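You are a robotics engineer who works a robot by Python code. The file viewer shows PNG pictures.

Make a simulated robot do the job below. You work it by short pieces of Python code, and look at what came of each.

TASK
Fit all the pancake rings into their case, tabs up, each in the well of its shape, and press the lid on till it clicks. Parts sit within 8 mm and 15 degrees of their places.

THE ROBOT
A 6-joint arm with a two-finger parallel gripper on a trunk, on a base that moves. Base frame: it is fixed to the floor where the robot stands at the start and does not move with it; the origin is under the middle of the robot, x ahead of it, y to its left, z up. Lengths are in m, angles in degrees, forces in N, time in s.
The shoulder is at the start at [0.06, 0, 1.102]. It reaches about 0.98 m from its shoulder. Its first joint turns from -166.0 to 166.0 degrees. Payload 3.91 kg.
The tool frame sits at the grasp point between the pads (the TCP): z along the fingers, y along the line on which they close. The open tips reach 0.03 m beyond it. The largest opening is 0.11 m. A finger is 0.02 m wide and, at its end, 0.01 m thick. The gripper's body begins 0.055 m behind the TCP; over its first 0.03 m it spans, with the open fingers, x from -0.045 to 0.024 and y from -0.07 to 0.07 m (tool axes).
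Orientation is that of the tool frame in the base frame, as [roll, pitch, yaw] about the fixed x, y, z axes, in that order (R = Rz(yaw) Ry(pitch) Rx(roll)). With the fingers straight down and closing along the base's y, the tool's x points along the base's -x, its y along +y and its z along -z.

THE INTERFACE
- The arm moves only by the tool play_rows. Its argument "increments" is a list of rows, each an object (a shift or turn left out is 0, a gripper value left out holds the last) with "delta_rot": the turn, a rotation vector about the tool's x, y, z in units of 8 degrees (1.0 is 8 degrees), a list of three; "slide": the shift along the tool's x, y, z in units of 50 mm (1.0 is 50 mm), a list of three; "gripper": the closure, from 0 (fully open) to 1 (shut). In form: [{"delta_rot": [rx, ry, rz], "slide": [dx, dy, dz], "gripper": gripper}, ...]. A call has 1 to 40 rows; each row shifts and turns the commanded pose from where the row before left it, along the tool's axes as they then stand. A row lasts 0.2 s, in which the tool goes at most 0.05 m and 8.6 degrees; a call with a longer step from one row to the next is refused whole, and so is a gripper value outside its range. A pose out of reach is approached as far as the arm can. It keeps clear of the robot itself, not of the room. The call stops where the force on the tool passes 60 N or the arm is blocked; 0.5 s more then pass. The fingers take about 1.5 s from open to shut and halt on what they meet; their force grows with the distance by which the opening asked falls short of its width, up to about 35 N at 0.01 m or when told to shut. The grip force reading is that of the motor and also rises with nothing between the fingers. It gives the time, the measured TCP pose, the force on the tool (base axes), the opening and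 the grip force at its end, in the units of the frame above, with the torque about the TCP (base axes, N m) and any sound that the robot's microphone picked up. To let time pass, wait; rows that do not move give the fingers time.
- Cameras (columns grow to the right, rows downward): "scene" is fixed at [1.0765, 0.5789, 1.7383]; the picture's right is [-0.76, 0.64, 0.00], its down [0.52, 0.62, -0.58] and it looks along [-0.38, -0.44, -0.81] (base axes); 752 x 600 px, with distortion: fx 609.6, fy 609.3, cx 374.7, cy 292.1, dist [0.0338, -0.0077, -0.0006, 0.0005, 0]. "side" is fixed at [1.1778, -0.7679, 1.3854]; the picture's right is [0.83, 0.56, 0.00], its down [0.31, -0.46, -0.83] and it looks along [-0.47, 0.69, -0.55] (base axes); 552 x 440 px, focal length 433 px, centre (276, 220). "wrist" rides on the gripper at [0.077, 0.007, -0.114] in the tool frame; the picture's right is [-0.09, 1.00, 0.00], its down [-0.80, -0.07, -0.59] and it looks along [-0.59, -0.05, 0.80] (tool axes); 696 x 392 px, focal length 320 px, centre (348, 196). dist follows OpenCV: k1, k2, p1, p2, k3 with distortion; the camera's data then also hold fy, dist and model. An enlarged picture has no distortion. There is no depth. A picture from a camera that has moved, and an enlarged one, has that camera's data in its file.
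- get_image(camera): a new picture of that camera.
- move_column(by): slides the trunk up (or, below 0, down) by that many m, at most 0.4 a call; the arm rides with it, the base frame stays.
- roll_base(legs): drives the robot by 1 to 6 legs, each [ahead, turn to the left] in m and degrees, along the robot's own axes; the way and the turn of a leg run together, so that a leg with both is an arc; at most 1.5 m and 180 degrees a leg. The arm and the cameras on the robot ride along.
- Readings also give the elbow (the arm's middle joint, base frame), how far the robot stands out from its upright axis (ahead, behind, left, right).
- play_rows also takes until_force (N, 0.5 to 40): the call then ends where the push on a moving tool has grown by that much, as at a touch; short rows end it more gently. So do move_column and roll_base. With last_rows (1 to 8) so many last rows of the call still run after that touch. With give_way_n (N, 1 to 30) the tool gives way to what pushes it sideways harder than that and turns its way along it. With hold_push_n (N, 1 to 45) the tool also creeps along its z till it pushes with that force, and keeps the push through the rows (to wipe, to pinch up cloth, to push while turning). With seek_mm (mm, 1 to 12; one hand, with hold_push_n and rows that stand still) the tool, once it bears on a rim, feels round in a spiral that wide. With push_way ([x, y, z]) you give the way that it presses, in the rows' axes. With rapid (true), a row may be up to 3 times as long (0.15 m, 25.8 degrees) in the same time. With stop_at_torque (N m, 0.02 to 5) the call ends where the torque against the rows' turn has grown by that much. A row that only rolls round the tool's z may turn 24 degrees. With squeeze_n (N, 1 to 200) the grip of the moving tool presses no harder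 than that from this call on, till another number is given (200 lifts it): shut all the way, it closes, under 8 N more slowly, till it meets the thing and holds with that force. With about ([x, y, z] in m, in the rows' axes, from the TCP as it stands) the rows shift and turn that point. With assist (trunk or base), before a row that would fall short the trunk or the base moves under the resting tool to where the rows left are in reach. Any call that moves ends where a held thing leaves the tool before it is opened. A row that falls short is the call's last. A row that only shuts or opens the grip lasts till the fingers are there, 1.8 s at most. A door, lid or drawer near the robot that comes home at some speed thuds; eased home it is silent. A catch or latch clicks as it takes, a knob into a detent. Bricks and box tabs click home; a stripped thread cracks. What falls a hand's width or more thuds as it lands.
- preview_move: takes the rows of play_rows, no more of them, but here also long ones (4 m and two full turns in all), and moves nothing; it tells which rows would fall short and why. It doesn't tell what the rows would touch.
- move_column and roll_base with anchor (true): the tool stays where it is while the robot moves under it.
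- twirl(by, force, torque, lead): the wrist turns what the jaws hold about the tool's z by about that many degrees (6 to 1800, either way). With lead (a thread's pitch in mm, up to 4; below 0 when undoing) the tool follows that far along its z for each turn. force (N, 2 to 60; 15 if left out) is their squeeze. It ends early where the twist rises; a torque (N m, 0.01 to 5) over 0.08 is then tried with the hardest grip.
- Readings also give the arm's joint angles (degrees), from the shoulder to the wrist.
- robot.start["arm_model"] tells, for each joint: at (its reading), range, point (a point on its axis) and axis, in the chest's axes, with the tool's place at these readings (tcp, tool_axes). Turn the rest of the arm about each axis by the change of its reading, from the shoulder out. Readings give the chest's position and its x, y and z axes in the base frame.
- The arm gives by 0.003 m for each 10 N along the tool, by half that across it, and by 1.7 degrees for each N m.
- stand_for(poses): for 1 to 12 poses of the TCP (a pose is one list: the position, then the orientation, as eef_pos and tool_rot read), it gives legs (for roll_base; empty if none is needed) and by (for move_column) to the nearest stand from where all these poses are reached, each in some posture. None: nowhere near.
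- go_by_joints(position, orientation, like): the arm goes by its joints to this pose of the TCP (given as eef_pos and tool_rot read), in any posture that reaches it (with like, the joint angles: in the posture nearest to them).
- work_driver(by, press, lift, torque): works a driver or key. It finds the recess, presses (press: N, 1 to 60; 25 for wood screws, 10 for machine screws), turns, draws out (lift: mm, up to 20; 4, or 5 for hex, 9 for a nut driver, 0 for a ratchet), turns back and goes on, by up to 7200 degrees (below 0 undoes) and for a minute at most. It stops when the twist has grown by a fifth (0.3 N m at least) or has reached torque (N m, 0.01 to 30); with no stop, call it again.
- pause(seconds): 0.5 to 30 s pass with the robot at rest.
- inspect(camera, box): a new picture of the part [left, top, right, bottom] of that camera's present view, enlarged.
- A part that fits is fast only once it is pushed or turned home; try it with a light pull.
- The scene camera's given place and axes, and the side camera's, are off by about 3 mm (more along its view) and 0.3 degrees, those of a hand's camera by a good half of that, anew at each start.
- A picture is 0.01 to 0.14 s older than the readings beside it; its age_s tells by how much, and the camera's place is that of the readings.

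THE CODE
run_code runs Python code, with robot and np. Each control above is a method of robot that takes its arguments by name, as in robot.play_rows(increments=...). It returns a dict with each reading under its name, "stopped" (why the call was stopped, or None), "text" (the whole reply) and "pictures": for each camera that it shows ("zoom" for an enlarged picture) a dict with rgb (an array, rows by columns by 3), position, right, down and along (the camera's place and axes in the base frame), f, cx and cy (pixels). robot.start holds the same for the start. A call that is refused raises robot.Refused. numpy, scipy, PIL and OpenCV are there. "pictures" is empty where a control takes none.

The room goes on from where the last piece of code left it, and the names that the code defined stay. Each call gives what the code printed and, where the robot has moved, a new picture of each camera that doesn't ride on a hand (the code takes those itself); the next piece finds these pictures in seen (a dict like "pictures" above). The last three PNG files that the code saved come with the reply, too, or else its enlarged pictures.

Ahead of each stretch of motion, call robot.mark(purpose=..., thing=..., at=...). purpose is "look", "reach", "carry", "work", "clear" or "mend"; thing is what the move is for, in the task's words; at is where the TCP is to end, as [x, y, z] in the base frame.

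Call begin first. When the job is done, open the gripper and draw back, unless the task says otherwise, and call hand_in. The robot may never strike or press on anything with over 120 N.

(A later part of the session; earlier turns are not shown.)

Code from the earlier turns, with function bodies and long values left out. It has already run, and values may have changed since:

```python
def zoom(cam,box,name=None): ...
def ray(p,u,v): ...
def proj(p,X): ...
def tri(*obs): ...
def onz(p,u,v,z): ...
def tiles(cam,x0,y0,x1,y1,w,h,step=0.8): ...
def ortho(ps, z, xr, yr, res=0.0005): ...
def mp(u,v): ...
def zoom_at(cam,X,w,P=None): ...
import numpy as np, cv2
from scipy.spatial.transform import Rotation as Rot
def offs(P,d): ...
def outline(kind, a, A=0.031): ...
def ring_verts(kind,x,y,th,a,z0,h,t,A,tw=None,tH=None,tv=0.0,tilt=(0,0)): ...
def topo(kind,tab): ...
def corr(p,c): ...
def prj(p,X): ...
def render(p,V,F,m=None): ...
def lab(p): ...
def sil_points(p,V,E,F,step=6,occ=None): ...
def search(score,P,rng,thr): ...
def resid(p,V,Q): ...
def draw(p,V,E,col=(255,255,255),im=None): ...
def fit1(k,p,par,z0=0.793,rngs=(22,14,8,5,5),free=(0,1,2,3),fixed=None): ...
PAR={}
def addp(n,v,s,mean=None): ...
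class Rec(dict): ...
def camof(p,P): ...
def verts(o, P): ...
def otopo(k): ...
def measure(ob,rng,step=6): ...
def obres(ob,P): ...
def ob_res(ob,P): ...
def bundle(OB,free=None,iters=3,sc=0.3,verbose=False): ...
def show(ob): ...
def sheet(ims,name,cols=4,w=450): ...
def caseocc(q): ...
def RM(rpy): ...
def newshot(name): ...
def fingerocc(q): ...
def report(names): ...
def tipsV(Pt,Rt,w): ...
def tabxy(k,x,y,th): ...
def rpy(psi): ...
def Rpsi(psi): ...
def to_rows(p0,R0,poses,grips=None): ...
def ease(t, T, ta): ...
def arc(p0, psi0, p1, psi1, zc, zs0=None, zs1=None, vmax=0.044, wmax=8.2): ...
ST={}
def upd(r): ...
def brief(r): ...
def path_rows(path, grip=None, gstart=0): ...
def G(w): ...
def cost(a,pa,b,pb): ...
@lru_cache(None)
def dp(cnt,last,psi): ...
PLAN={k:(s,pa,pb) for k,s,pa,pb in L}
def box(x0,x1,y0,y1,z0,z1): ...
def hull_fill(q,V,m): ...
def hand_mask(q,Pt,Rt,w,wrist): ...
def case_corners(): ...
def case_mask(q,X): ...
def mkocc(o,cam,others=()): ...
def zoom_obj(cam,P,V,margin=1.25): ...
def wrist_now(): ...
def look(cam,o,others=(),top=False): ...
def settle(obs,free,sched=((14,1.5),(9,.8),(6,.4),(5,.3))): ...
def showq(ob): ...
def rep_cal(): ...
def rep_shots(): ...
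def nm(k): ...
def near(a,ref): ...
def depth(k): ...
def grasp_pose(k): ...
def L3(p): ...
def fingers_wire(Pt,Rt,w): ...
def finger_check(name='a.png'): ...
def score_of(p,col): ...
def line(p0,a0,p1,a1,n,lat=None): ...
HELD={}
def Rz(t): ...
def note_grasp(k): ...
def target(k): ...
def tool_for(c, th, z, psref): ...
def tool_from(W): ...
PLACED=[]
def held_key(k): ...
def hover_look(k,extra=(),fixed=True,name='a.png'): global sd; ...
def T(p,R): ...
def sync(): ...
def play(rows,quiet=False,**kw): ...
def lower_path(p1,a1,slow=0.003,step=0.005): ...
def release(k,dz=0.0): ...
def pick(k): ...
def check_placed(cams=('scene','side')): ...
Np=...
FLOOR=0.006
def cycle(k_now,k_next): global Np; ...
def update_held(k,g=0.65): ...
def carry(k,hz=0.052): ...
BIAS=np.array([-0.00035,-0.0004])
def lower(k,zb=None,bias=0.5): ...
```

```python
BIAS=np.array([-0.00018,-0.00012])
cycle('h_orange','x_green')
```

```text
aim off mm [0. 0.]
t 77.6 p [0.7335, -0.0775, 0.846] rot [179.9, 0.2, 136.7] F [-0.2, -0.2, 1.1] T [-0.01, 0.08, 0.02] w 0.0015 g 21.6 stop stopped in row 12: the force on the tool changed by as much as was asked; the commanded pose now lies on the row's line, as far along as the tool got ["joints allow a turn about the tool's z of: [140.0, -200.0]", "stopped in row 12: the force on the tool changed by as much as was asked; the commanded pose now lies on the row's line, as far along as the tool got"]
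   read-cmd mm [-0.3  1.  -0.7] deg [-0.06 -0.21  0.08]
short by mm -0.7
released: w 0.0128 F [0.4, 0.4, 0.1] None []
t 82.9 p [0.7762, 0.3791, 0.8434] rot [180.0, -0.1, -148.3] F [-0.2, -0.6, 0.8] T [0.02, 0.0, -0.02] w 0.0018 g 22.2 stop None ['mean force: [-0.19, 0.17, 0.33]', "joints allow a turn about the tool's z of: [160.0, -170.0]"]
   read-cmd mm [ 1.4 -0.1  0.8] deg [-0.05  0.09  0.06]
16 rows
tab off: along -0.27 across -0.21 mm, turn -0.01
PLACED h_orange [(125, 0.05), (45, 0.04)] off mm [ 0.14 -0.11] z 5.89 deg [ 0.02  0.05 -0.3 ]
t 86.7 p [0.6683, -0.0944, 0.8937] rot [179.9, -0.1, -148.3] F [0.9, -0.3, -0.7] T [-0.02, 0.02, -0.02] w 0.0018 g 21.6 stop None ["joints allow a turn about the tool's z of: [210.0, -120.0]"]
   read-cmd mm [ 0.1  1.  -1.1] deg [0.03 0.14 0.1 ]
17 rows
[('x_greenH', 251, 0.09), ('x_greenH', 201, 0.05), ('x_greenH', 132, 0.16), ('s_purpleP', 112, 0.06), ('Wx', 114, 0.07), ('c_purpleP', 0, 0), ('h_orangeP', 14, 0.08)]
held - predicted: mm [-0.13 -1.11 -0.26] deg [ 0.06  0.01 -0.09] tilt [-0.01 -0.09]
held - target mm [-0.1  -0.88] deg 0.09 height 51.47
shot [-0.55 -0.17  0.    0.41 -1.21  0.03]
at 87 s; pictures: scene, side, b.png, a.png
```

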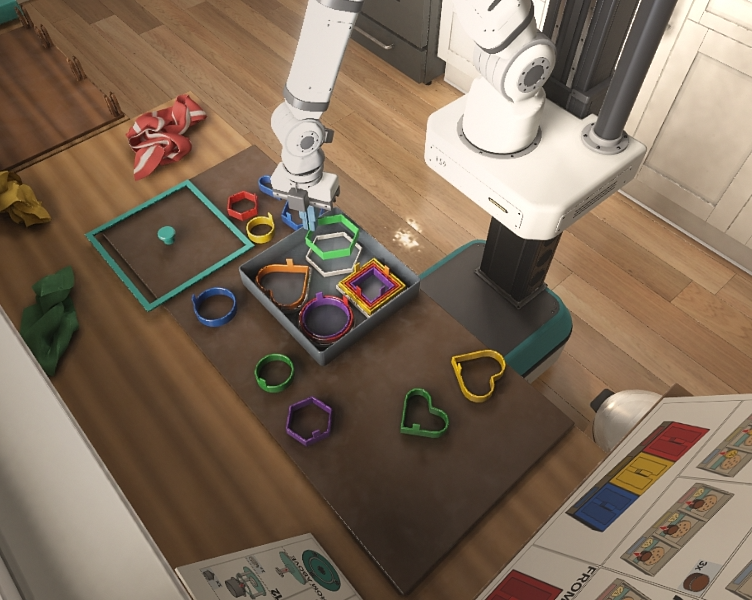

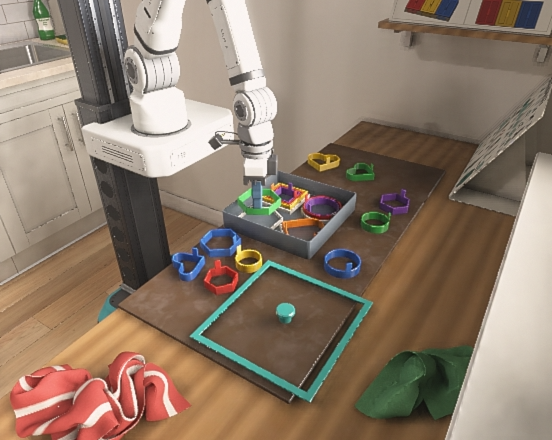

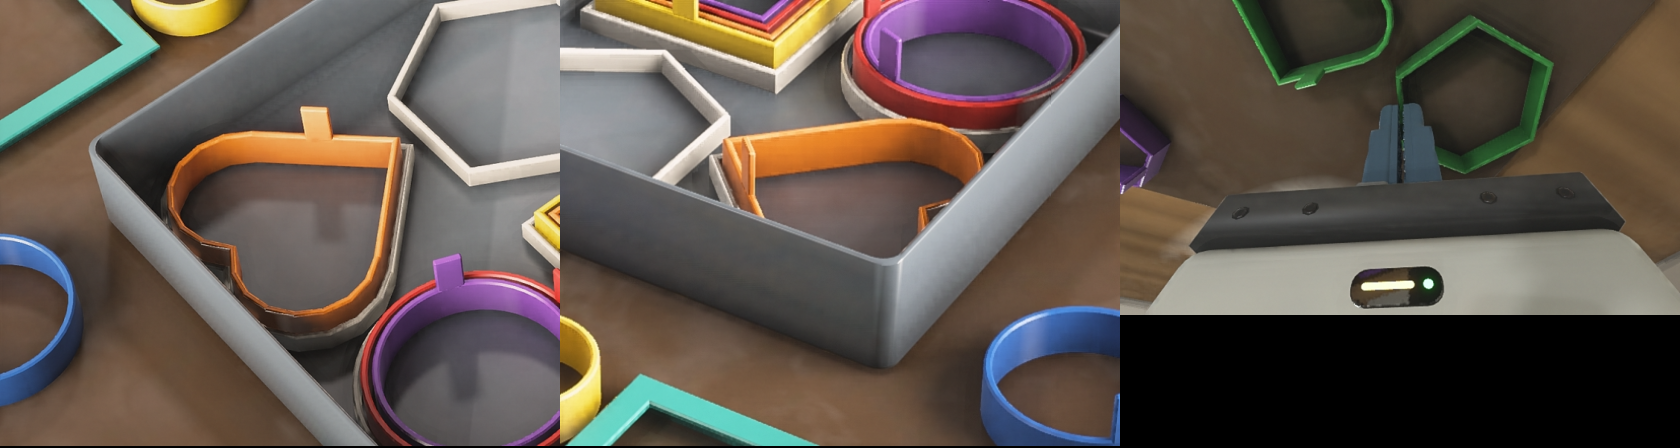

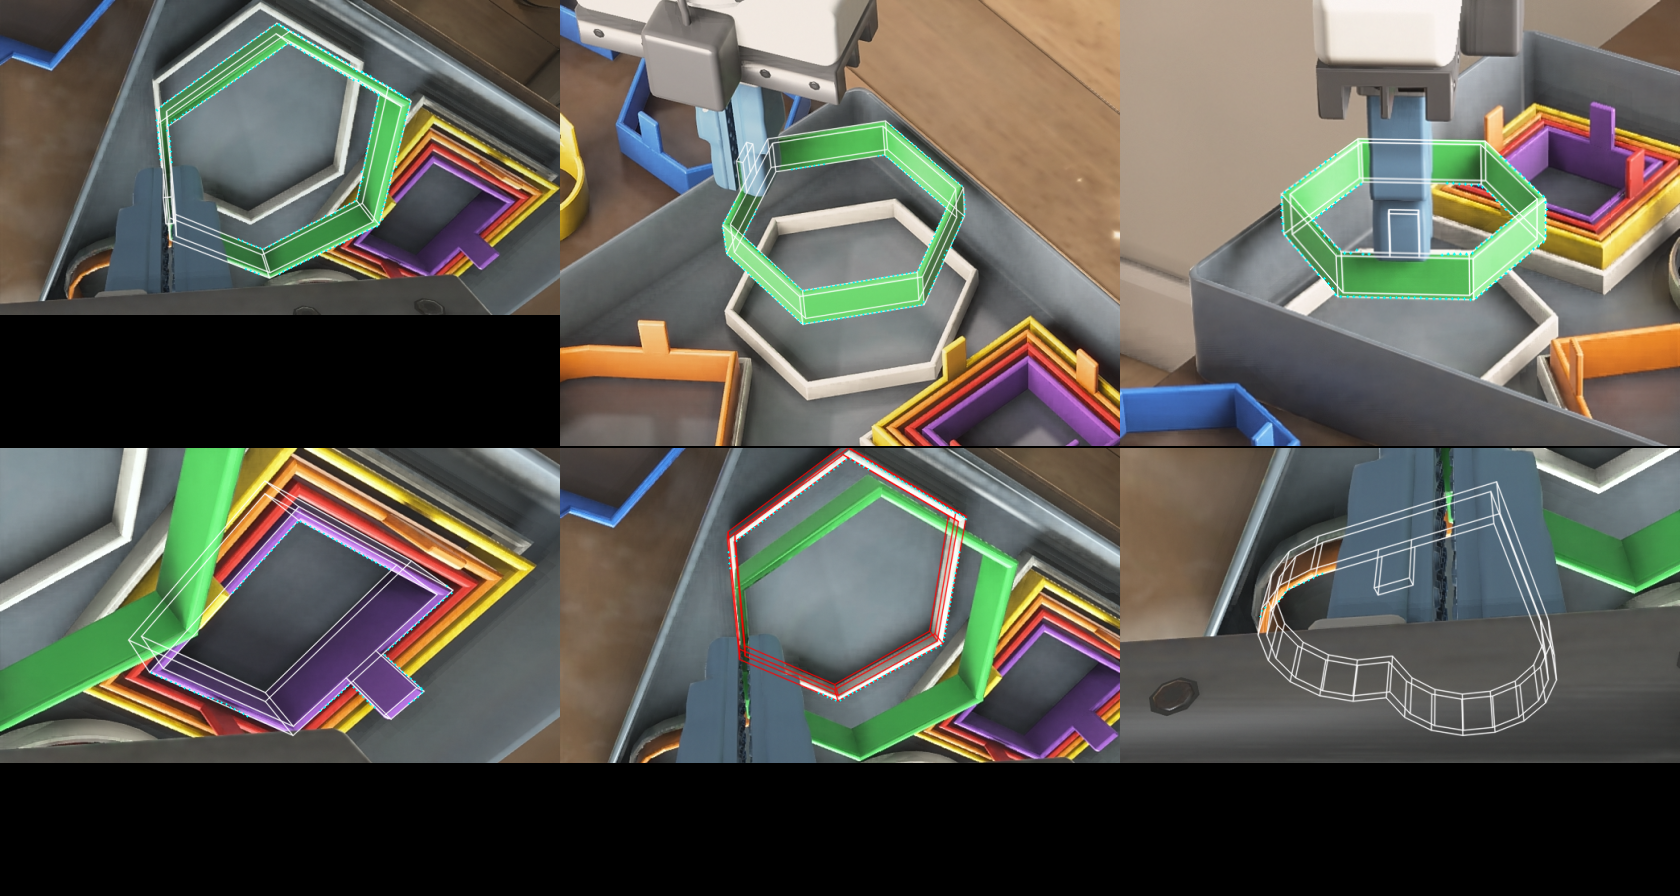

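```python
FLOOR=0.0062
cycle('x_green','c_blue')
```

```text
aim off mm [0. 0.]
t 89.3 p [0.6685, -0.0954, 0.8498] rot [-180.0, -0.2, -148.1] F [-0.1, -0.7, 0.2] T [-0.02, 0.0, -0.02] w 0.0018 g 21.8 stop None ["joints allow a turn about the tool's z of: [220.0, -130.0]"]
   read-cmd mm [ 0.5 -0.6  0.3] deg [-0.11  0.17  0.37]
short by mm 0.08
released: w 0.013 F [-0.3, -0.2, 0.2] None []
t 94.0 p [0.9186, -0.1252, 0.8434] rot [180.0, 0.2, -134.4] F [0.0, -0.1, 1.1] T [-0.01, -0.03, 0.0] w 0.0018 g 21.6 stop None ['mean force: [-0.01, 0.07, 0.55]', "joints allow a turn about the tool's z of: [230.0, -110.0]"]
   read-cmd mm [1.2 0.4 0.8] deg [ 0.14 -0.14  0.13]
11 rows
tab off: along -0.29 across -0.14 mm, turn -0.02
PLACED x_green [(132, 0.04), (78, 0.13)] off mm [ 0.17 -0.74] z 5.94 deg [0.36 0.02 0.08]
t 96.6 p [0.7803, 0.0332, 0.8946] rot [180.0, 0.2, -134.4] F [0.4, -0.2, 0.0] T [0.01, -0.02, -0.01] w 0.0018 g 21.9 stop None ["joints allow a turn about the tool's z of: [210.0, -130.0]"]
   read-cmd mm [ 0.3 -0.  -0.2] deg [ 0.14 -0.14  0.01]
11 rows
[('c_blueH', 209, 0.05), ('c_blueH', 126, 0.05), ('c_blueH', 94, 0.09), ('s_purpleP', 21, 0.05), ('c_purpleP', 117, 0.05), ('h_orangeP', 123, 0.1)]
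held - predicted: mm [ 1.23  0.99 -0.58] deg [-0.45 -0.19 -0.11] tilt [-0.19 -0.11]
held - target mm [1.25 1.  ] deg -0.44 height 51.36
shot [ 0.62 -0.42 -0.06  0.66  0.78  1.15]
at 97 s; pictures: scene, side, b.png, a.png
```

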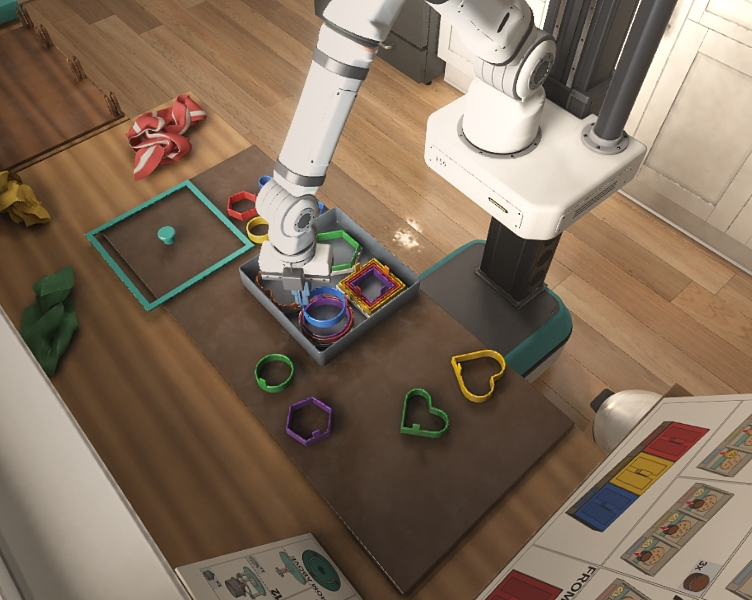

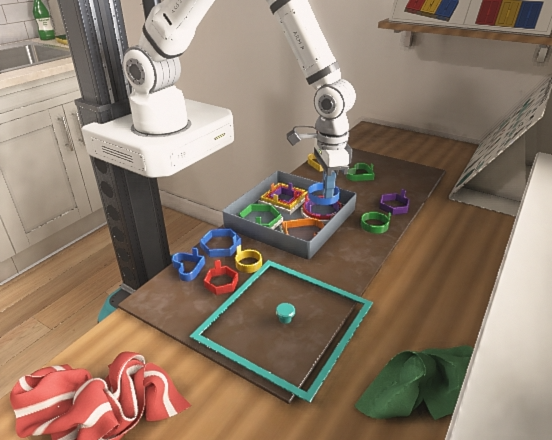

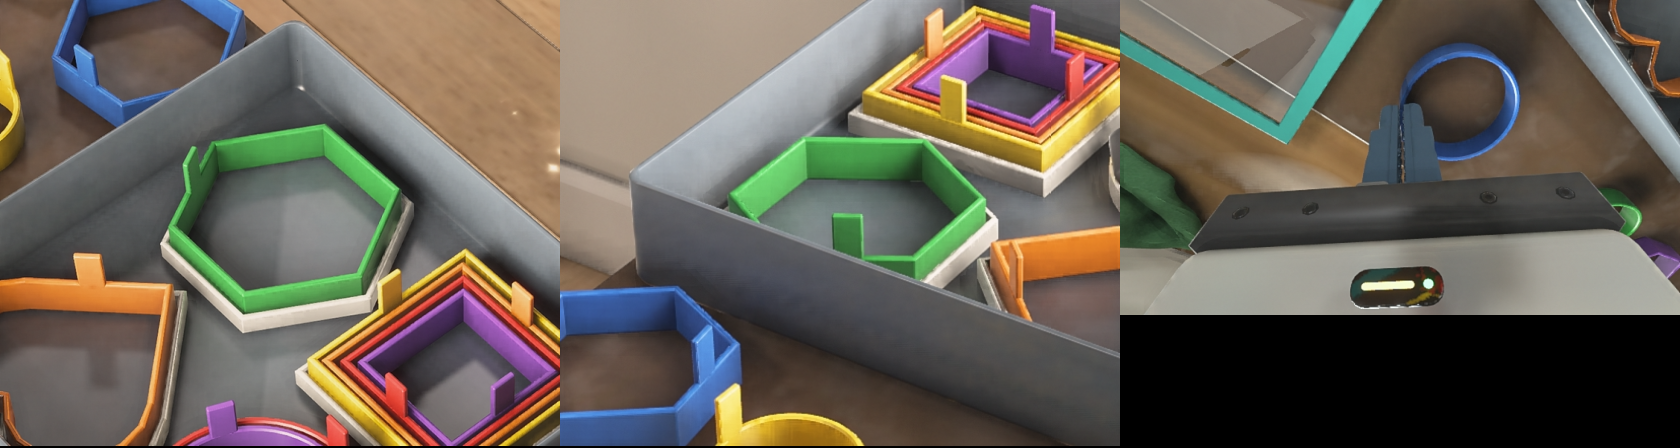

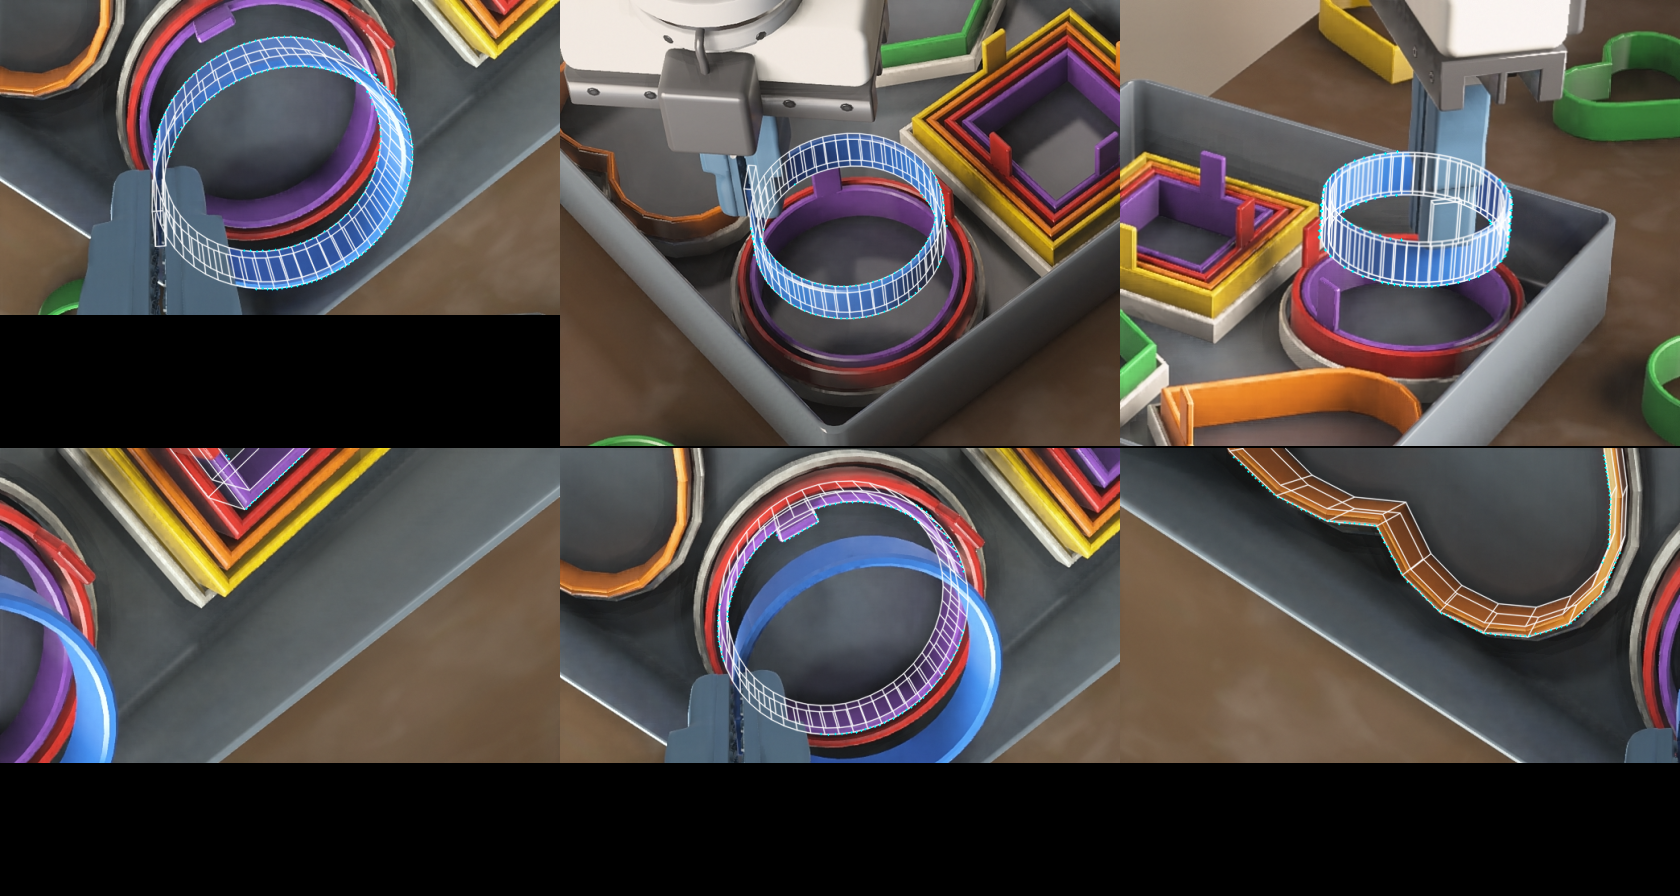

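```python
cycle('c_blue','h_yellow');print(HELD['p'],'grip depth mm',1e3*(0.03-(HELD['p'][2]-PAR['h']-PAR['tH'])))
```

```text
aim off mm [-0.07 -0.14]
t 99.1 p [0.7789, 0.0329, 0.8501] rot [179.9, 0.1, -134.1] F [-0.3, 0.0, 0.0] T [-0.02, -0.01, 0.0] w 0.0018 g 21.2 stop None ["joints allow a turn about the tool's z of: [210.0, -130.0]"]
   read-cmd mm [-0.3  0.4  0.3] deg [ 0.14  0.   -0.13]
short by mm 0.07
released: w 0.0129 F [-0.9, -0.7, 0.3] None []
t 104.0 p [0.6456, 0.2892, 0.8501] rot [179.8, -0.3, -116.6] F [0.3, -0.1, -0.3] T [-0.02, -0.01, 0.0] w 0.0018 g 22.0 stop None ['mean force: [0.23, -0.05, 0.17]', "joints allow a turn about the tool's z of: [200.0, -140.0]"]
   read-cmd mm [ 0.3 -0.7 -0.2] deg [-0.18  0.31 -0.22]
12 rows
tab off: along 0.13 across -0.13 mm, turn 0.03
PLACED c_blue [(102, 0.11), (52, 0.06)] off mm [-0.13 -0.35] z 5.87 deg [ 0.23  0.27 -0.  ]
t 108.2 p [0.7363, -0.0749, 0.9014] rot [-179.9, -0.1, 136.6] F [0.7, -0.4, -0.2] T [0.05, 0.07, -0.02] w 0.0018 g 21.5 stop None ["joints allow a turn about the tool's z of: [130.0, -200.0]"]
   read-cmd mm [-1.   0.5 -0.9] deg [-0.    0.14  0.02]
19 rows
[('h_yellowH', 235, 0.06), ('h_yellowH', 227, 0.07), ('h_yellowH', 154, 0.09), ('x_greenP', 136, 0.11), ('c_blueP', 45, 0.16), ('h_orangeP', 116, 0.07)]
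held - predicted: mm [-0.3  -1.17  0.28] deg [0.05 0.07 0.04] tilt [0.12 0.07]
held - target mm [-0.63 -1.14] deg 0.04 height 52.05
shot [-0.36  1.04 -0.51 -1.33  0.12 -0.82]
[0.0021 0.0255 0.0607] grip depth mm 6.827850130275873
at 108 s; pictures: scene, side, b.png, a.png
```

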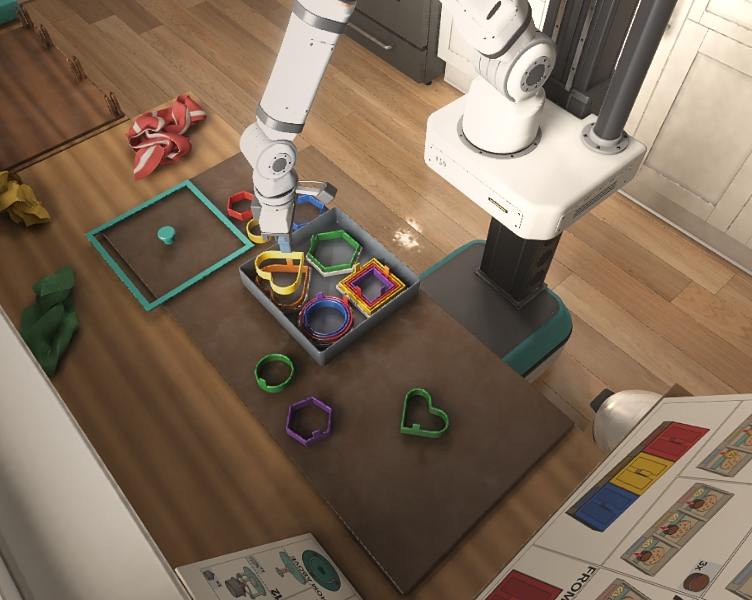

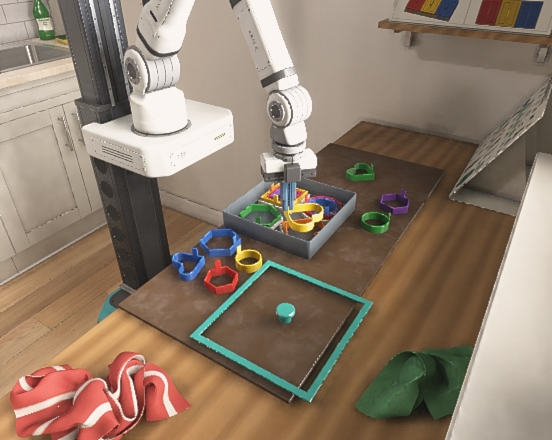

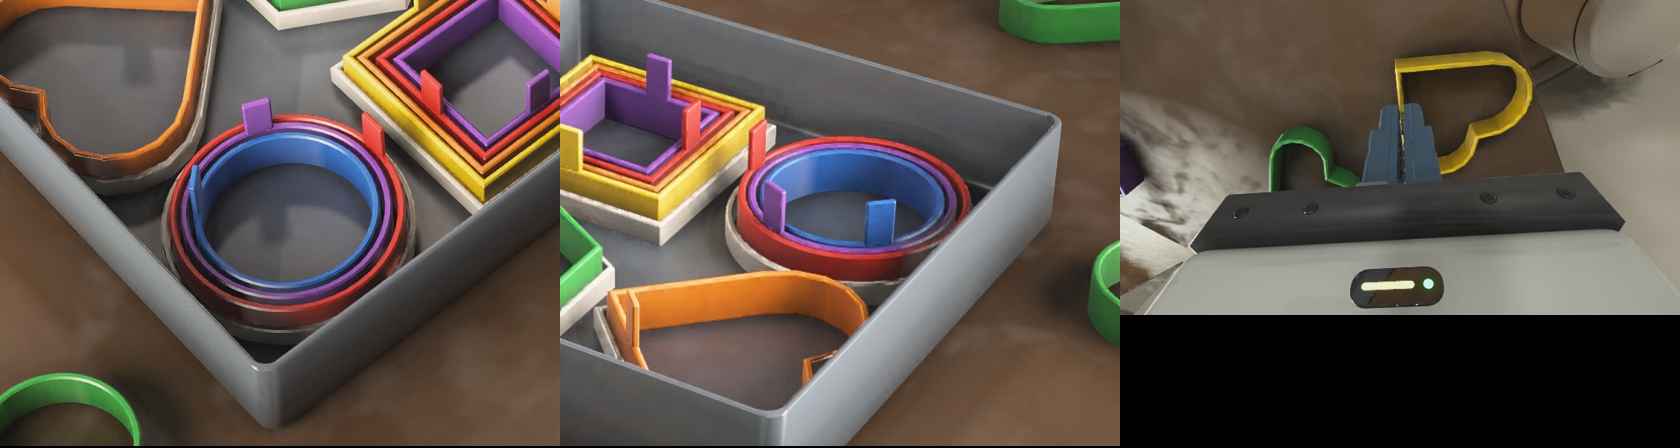

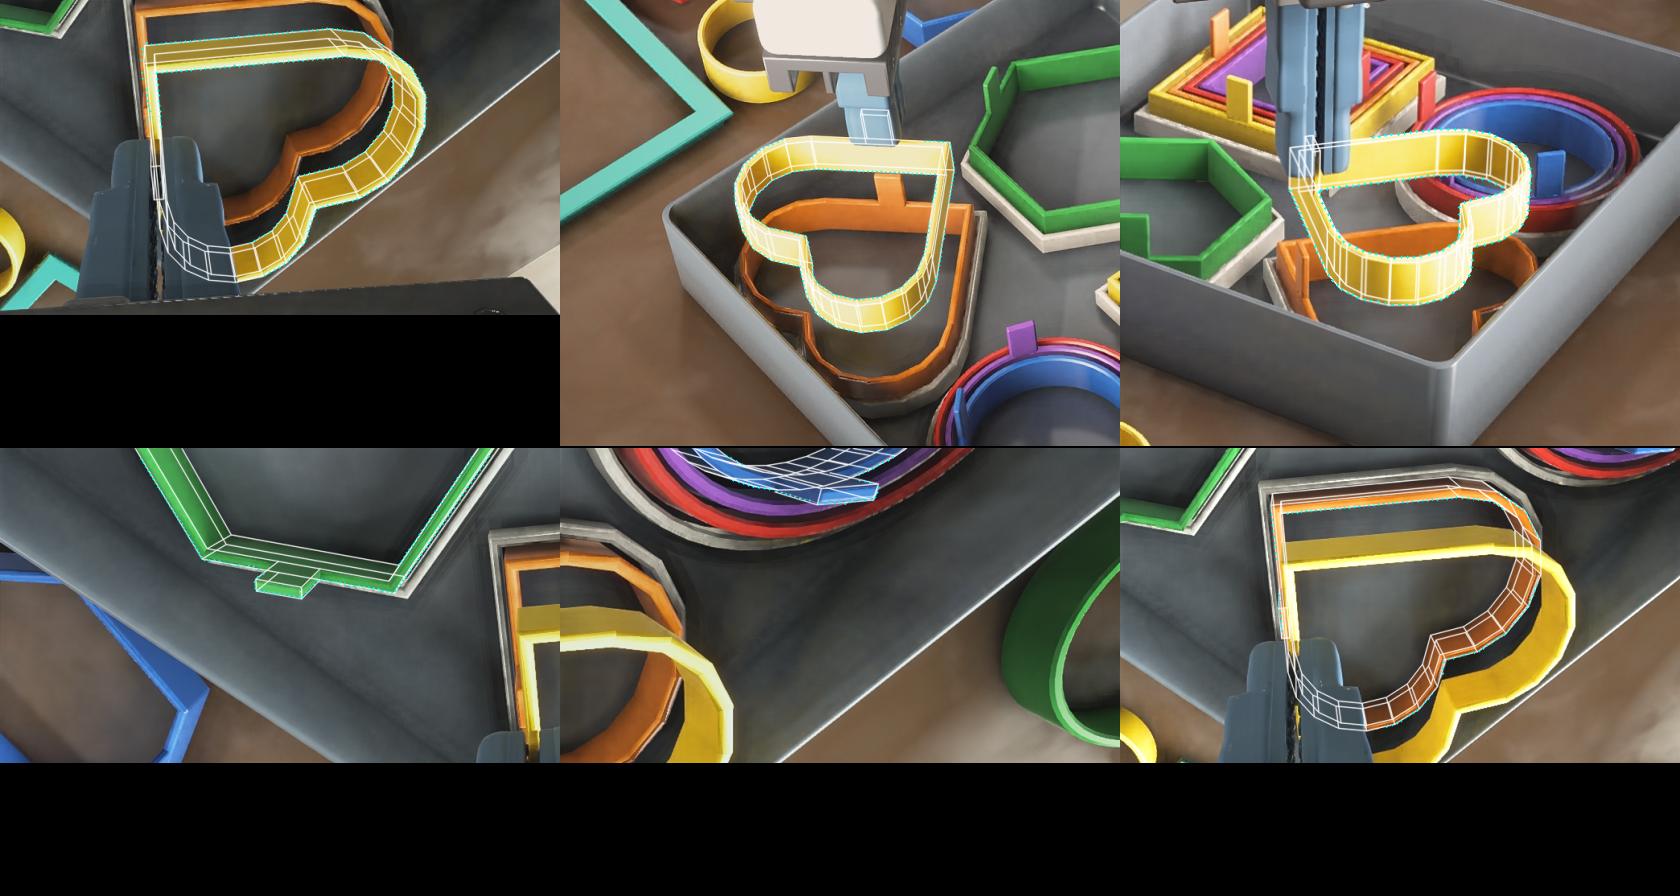

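```python
def heart_zb(k):
    key=k+'H';zring=PAR['z0']+PAR[key+'z'];d=(zring+PAR['h']+PAR['tH'])-(ST['p'][2]-0.03)
    print('grip depth mm',round(d*1e3,2));return 0.006+d+0.0012
def tab_look(name='a.png'):
    X=ST['p']-[0,0,0.036];ims=[zoom_at('scene',X,70)['rgb'],zoom_at('side',X,60)['rgb'],zoom_at('wrist',X,300,wrist_now())['rgb']];sheet(ims,name,3,620)
print(lower('h_yellow',heart_zb('h_yellow')));tab_look()
```

```text
grip depth mm 7.01
aim off mm [ 0.08 -0.03]
t 110.8 p [0.7377, -0.0751, 0.8653] rot [180.0, 0.0, 136.8] F [0.0, 0.1, 1.7] T [-0.01, 0.02, 0.01] w 0.0018 g 21.5 stop stopped in row 10: the force on the tool changed by as much as was asked; the commanded pose now lies on the row's line, as far along as the tool got ["joints allow a turn about the tool's z of: [140.0, -200.0]", "stopped in row 10: the force on the tool changed by as much as was asked; the commanded pose now lies on the row's line, as far along as the tool got"]
   read-cmd mm [ 0.3 -0.4  1.1] deg [-0.   -0.    0.25]
short by mm 1.09
True
at 111 s; pictures: scene, side, a.png
```

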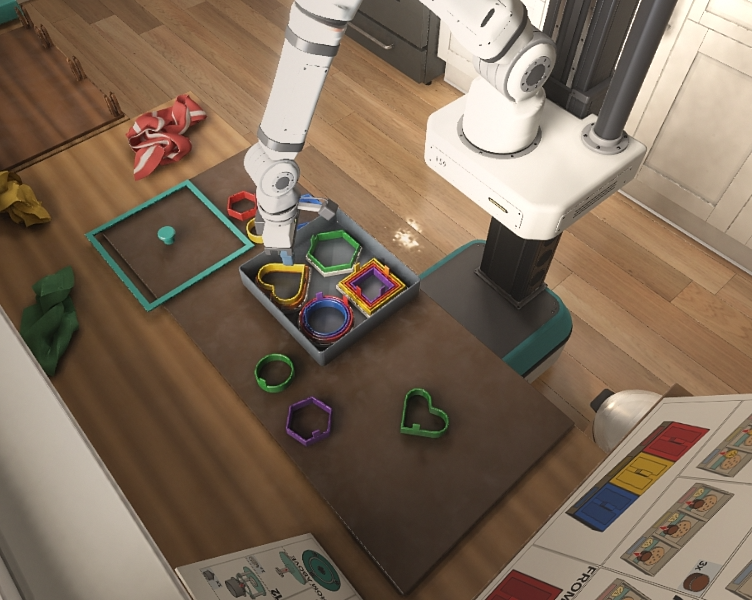

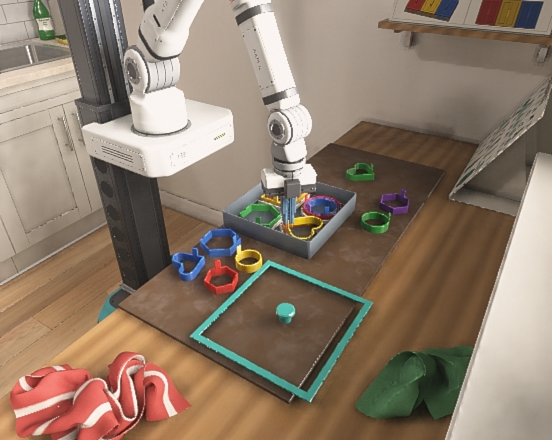

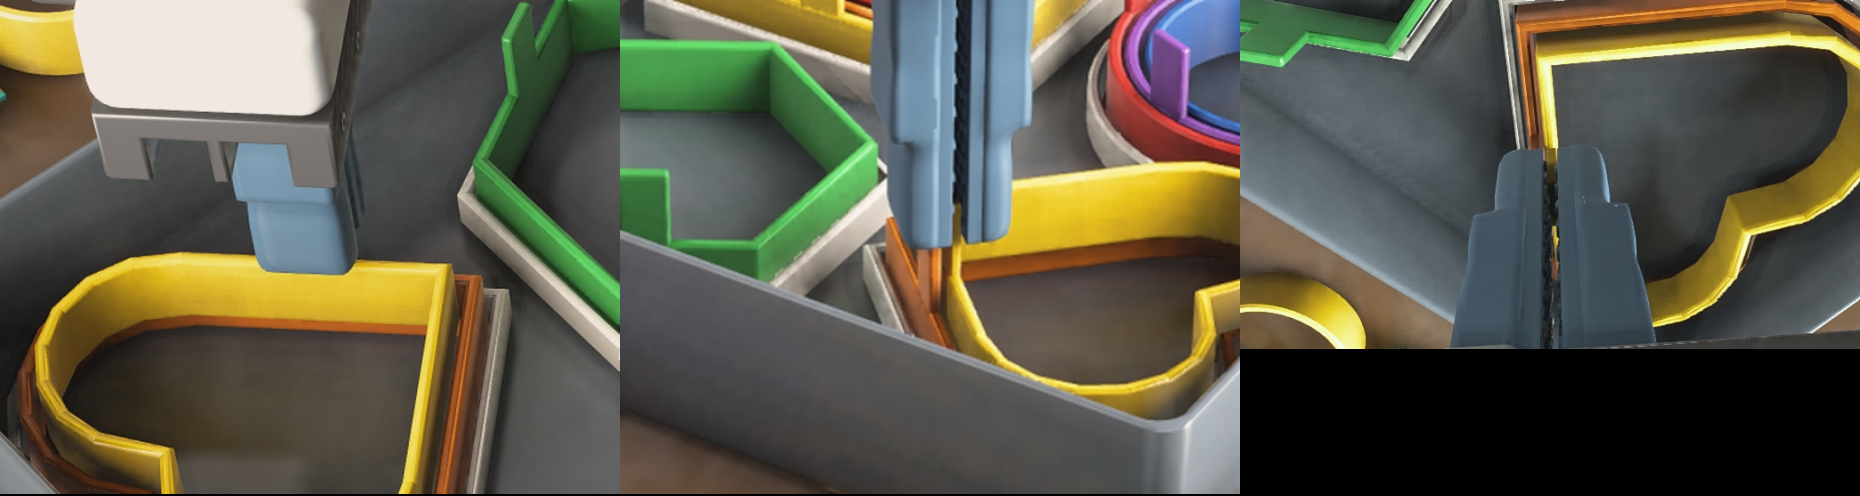

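```python
def depth(k): return 0.005 if k in('h_yellow','h_green','h_blue') else 0.014
def heart_zb(k):
    key=k+'H';zring=PAR['z0']+PAR[key+'z'];d=(zring+PAR['h']+PAR['tH'])-(ST['p'][2]-0.03)
    print('grip depth mm',round(d*1e3,2));return 0.006+d+0.003
def onward(k_now,k_next,dz=0.0):
    global Np
    if not release(k_now,dz): print('NOT OPEN');return
    if not pick(k_next): print('PICK FAILED');return
    Np=check_placed();sheet([ob['p']['rgb'] for ob in Np]+[wrist_now()['rgb']],'b.png',3,560)
    if carry(k_next): hover_look(k_next)
onward('h_yellow','c_green',-0.001)
```

```text
released: w 0.0128 F [-0.4, 0.1, -0.7] None []
t 115.5 p [0.9164, 0.0938, 0.8436] rot [180.0, -0.4, 108.8] F [-0.3, 0.4, -0.2] T [-0.01, 0.01, 0.01] w 0.0021 g 21.6 stop None ['mean force: [0.05, -0.15, 0.09]', "joints allow a turn about the tool's z of: [90.0, -250.0]"]
   read-cmd mm [ 0.2 -1.4  0.6] deg [ 0.38  0.13 -0.01]
10 rows
tab off: along 0.31 across 0.07 mm, turn 0.00
PLACED h_yellow [(48, 0.05), (46, 0.05)] off mm [-0.8  -1.37] z 5.83 deg [ 0.04 -0.06 -0.08]
t 117.7 p [0.7846, 0.0699, 0.8952] rot [-179.9, 0.0, 109.2] F [0.5, 0.9, 0.7] T [0.0, -0.02, 0.01] w 0.0021 g 21.6 stop None ["joints allow a turn about the tool's z of: [90.0, -250.0]"]
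   read-cmd mm [1. 1. 0.] deg [-0.03  0.09 -0.39]
9 rows
[('c_greenH', 211, 0.06), ('c_greenH', 33, 0.04), ('c_greenH', 92, 0.12), ('s_purpleP', 137, 0.07), ('x_greenP', 80, 0.04), ('c_blueP', 85, 0.06), ('h_yellowP', 23, 0.02)]
held - predicted: mm [-1.36  1.67  0.98] deg [-0.17 -0.24  0.09] tilt [-0.25  0.03]
held - target mm [-1.32  1.96] deg -0.22 height 52.99
shot [-0.75 -0.3   0.56 -0.03 -0.48 -0.19]
at 118 s; pictures: scene, side, b.png, a.png
```

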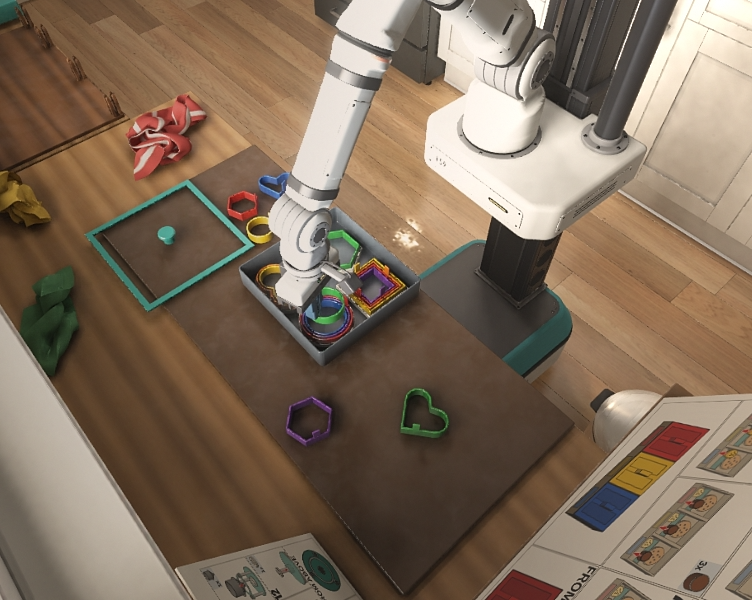

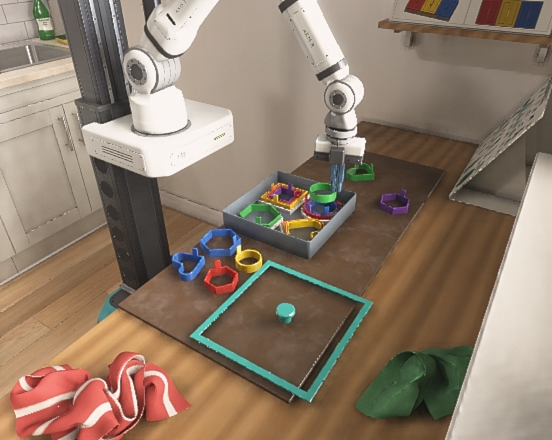

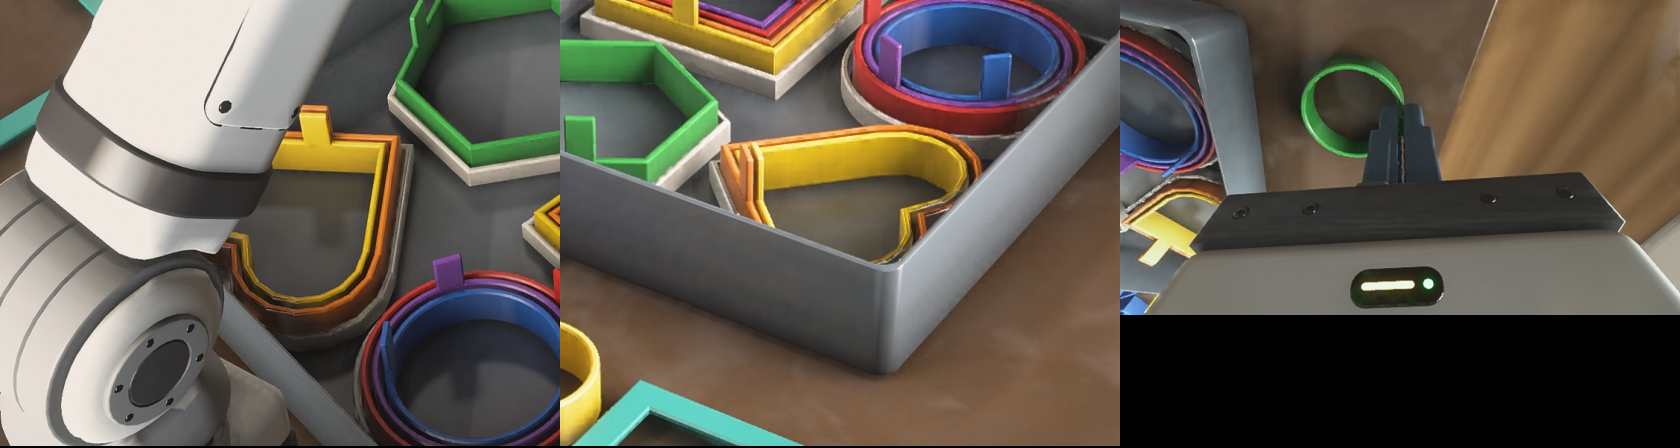

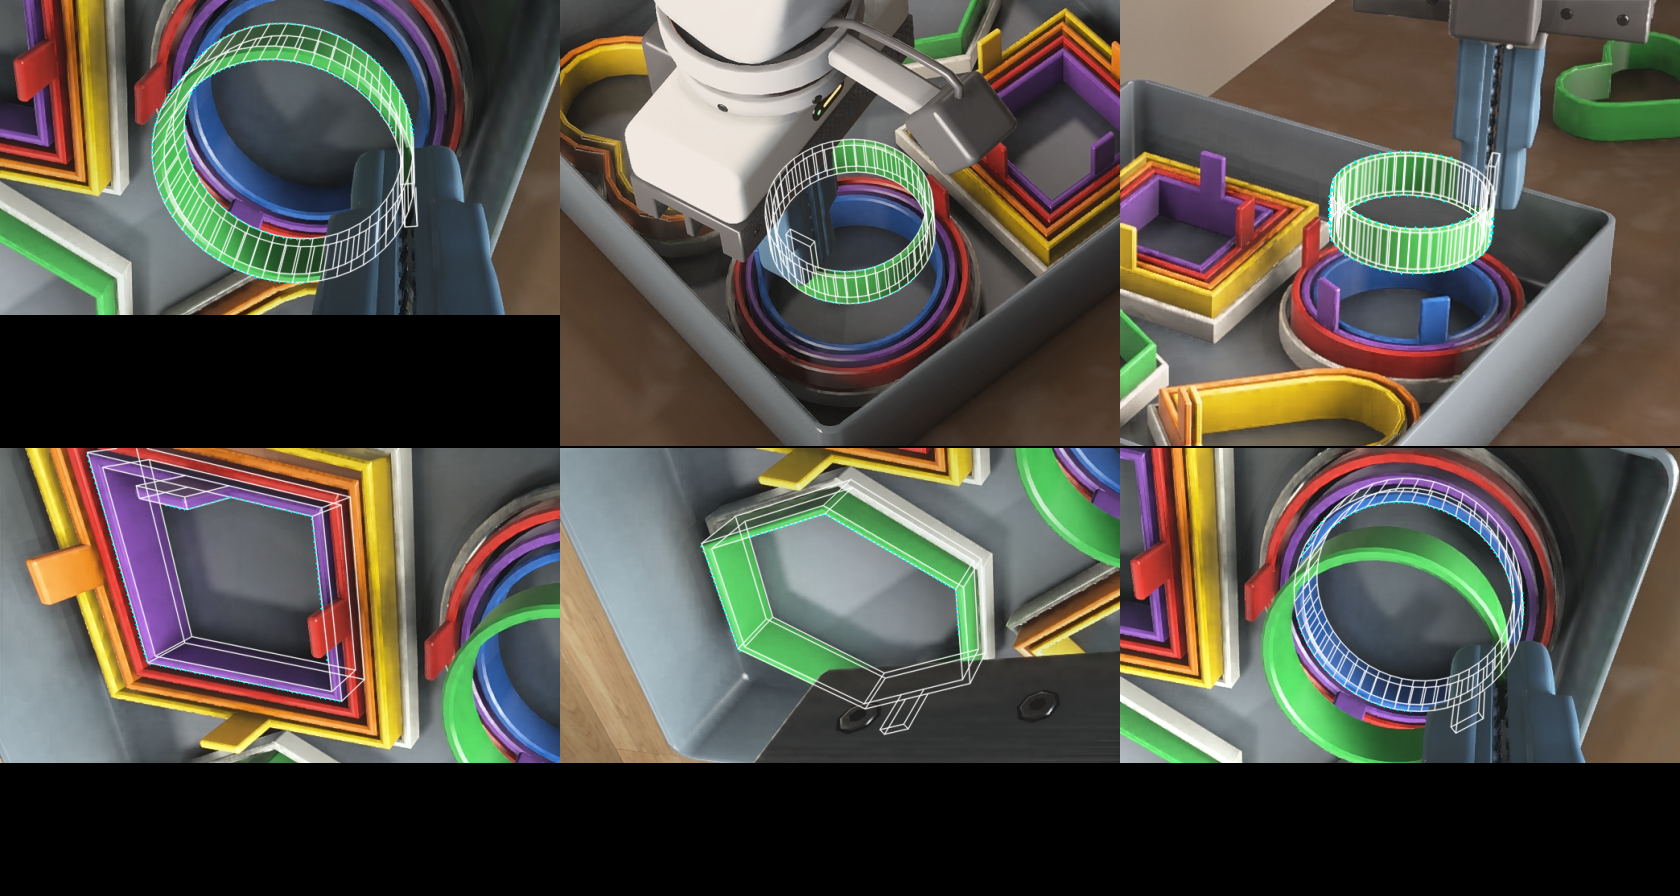

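```python
update_held.__defaults__=(0.75,)
cycle('c_green','h_green')
```

```text
aim off mm [-0.06 -0.18]
t 120.1 p [0.7831, 0.0667, 0.8481] rot [-179.9, 0.1, 109.9] F [-0.3, 0.8, 2.1] T [0.01, -0.05, -0.04] w 0.0021 g 22.0 stop None ["joints allow a turn about the tool's z of: [90.0, -250.0]"]
   read-cmd mm [-1.4 -0.7 -0.5] deg [-0.13  0.06  0.15]
short by mm -0.12
released: w 0.0128 F [0.3, -0.5, -0.3] None []
t 124.8 p [0.7743, 0.3215, 0.8506] rot [-179.8, -0.1, 130.5] F [-0.8, 0.4, 0.7] T [0.01, -0.02, 0.01] w 0.0019 g 21.9 stop None ['mean force: [0.1, 0.0, -0.04]', "joints allow a turn about the tool's z of: [90.0, -250.0]"]
   read-cmd mm [ 1.1  0.2 -1.3] deg [-0.05  0.22 -0.07]
11 rows
tab off: along 0.13 across -0.23 mm, turn 0.01
PLACED c_green [(80, 0.05), (47, 0.08)] off mm [-0.32 -0.2 ] z 5.97 deg [ 0.5   0.07 -0.05]
t 131.2 p [0.7416, -0.072, 0.9028] rot [179.9, 0.0, -43.4] F [0.2, -0.4, -1.2] T [0.01, -0.02, -0.05] w 0.0019 g 21.5 stop None ["joints allow a turn about the tool's z of: [310.0, -20.0]"]
   read-cmd mm [ 0.6 -0.3 -0.8] deg [-0.07  0.07  0.02]
29 rows
[('h_greenH', 243, 0.05), ('h_greenH', 197, 0.05), ('h_greenH', 133, 0.09), ('s_purpleP', 0, 0), ('x_greenP', 75, 0.15), ('c_greenP', 77, 0.08), ('h_yellowP', 155, 0.08)]
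held - predicted: mm [-0.21 -1.07  0.73] deg [-0.01  0.2  -0.01] tilt [ 0.25 -0.03]
held - target mm [ 0.04 -1.25] deg -0.01 height 52.53
shot [ 0.19 -0.32 -0.71  0.41  0.03 -0.3 ]
at 131 s; pictures: scene, side, b.png, a.png
```

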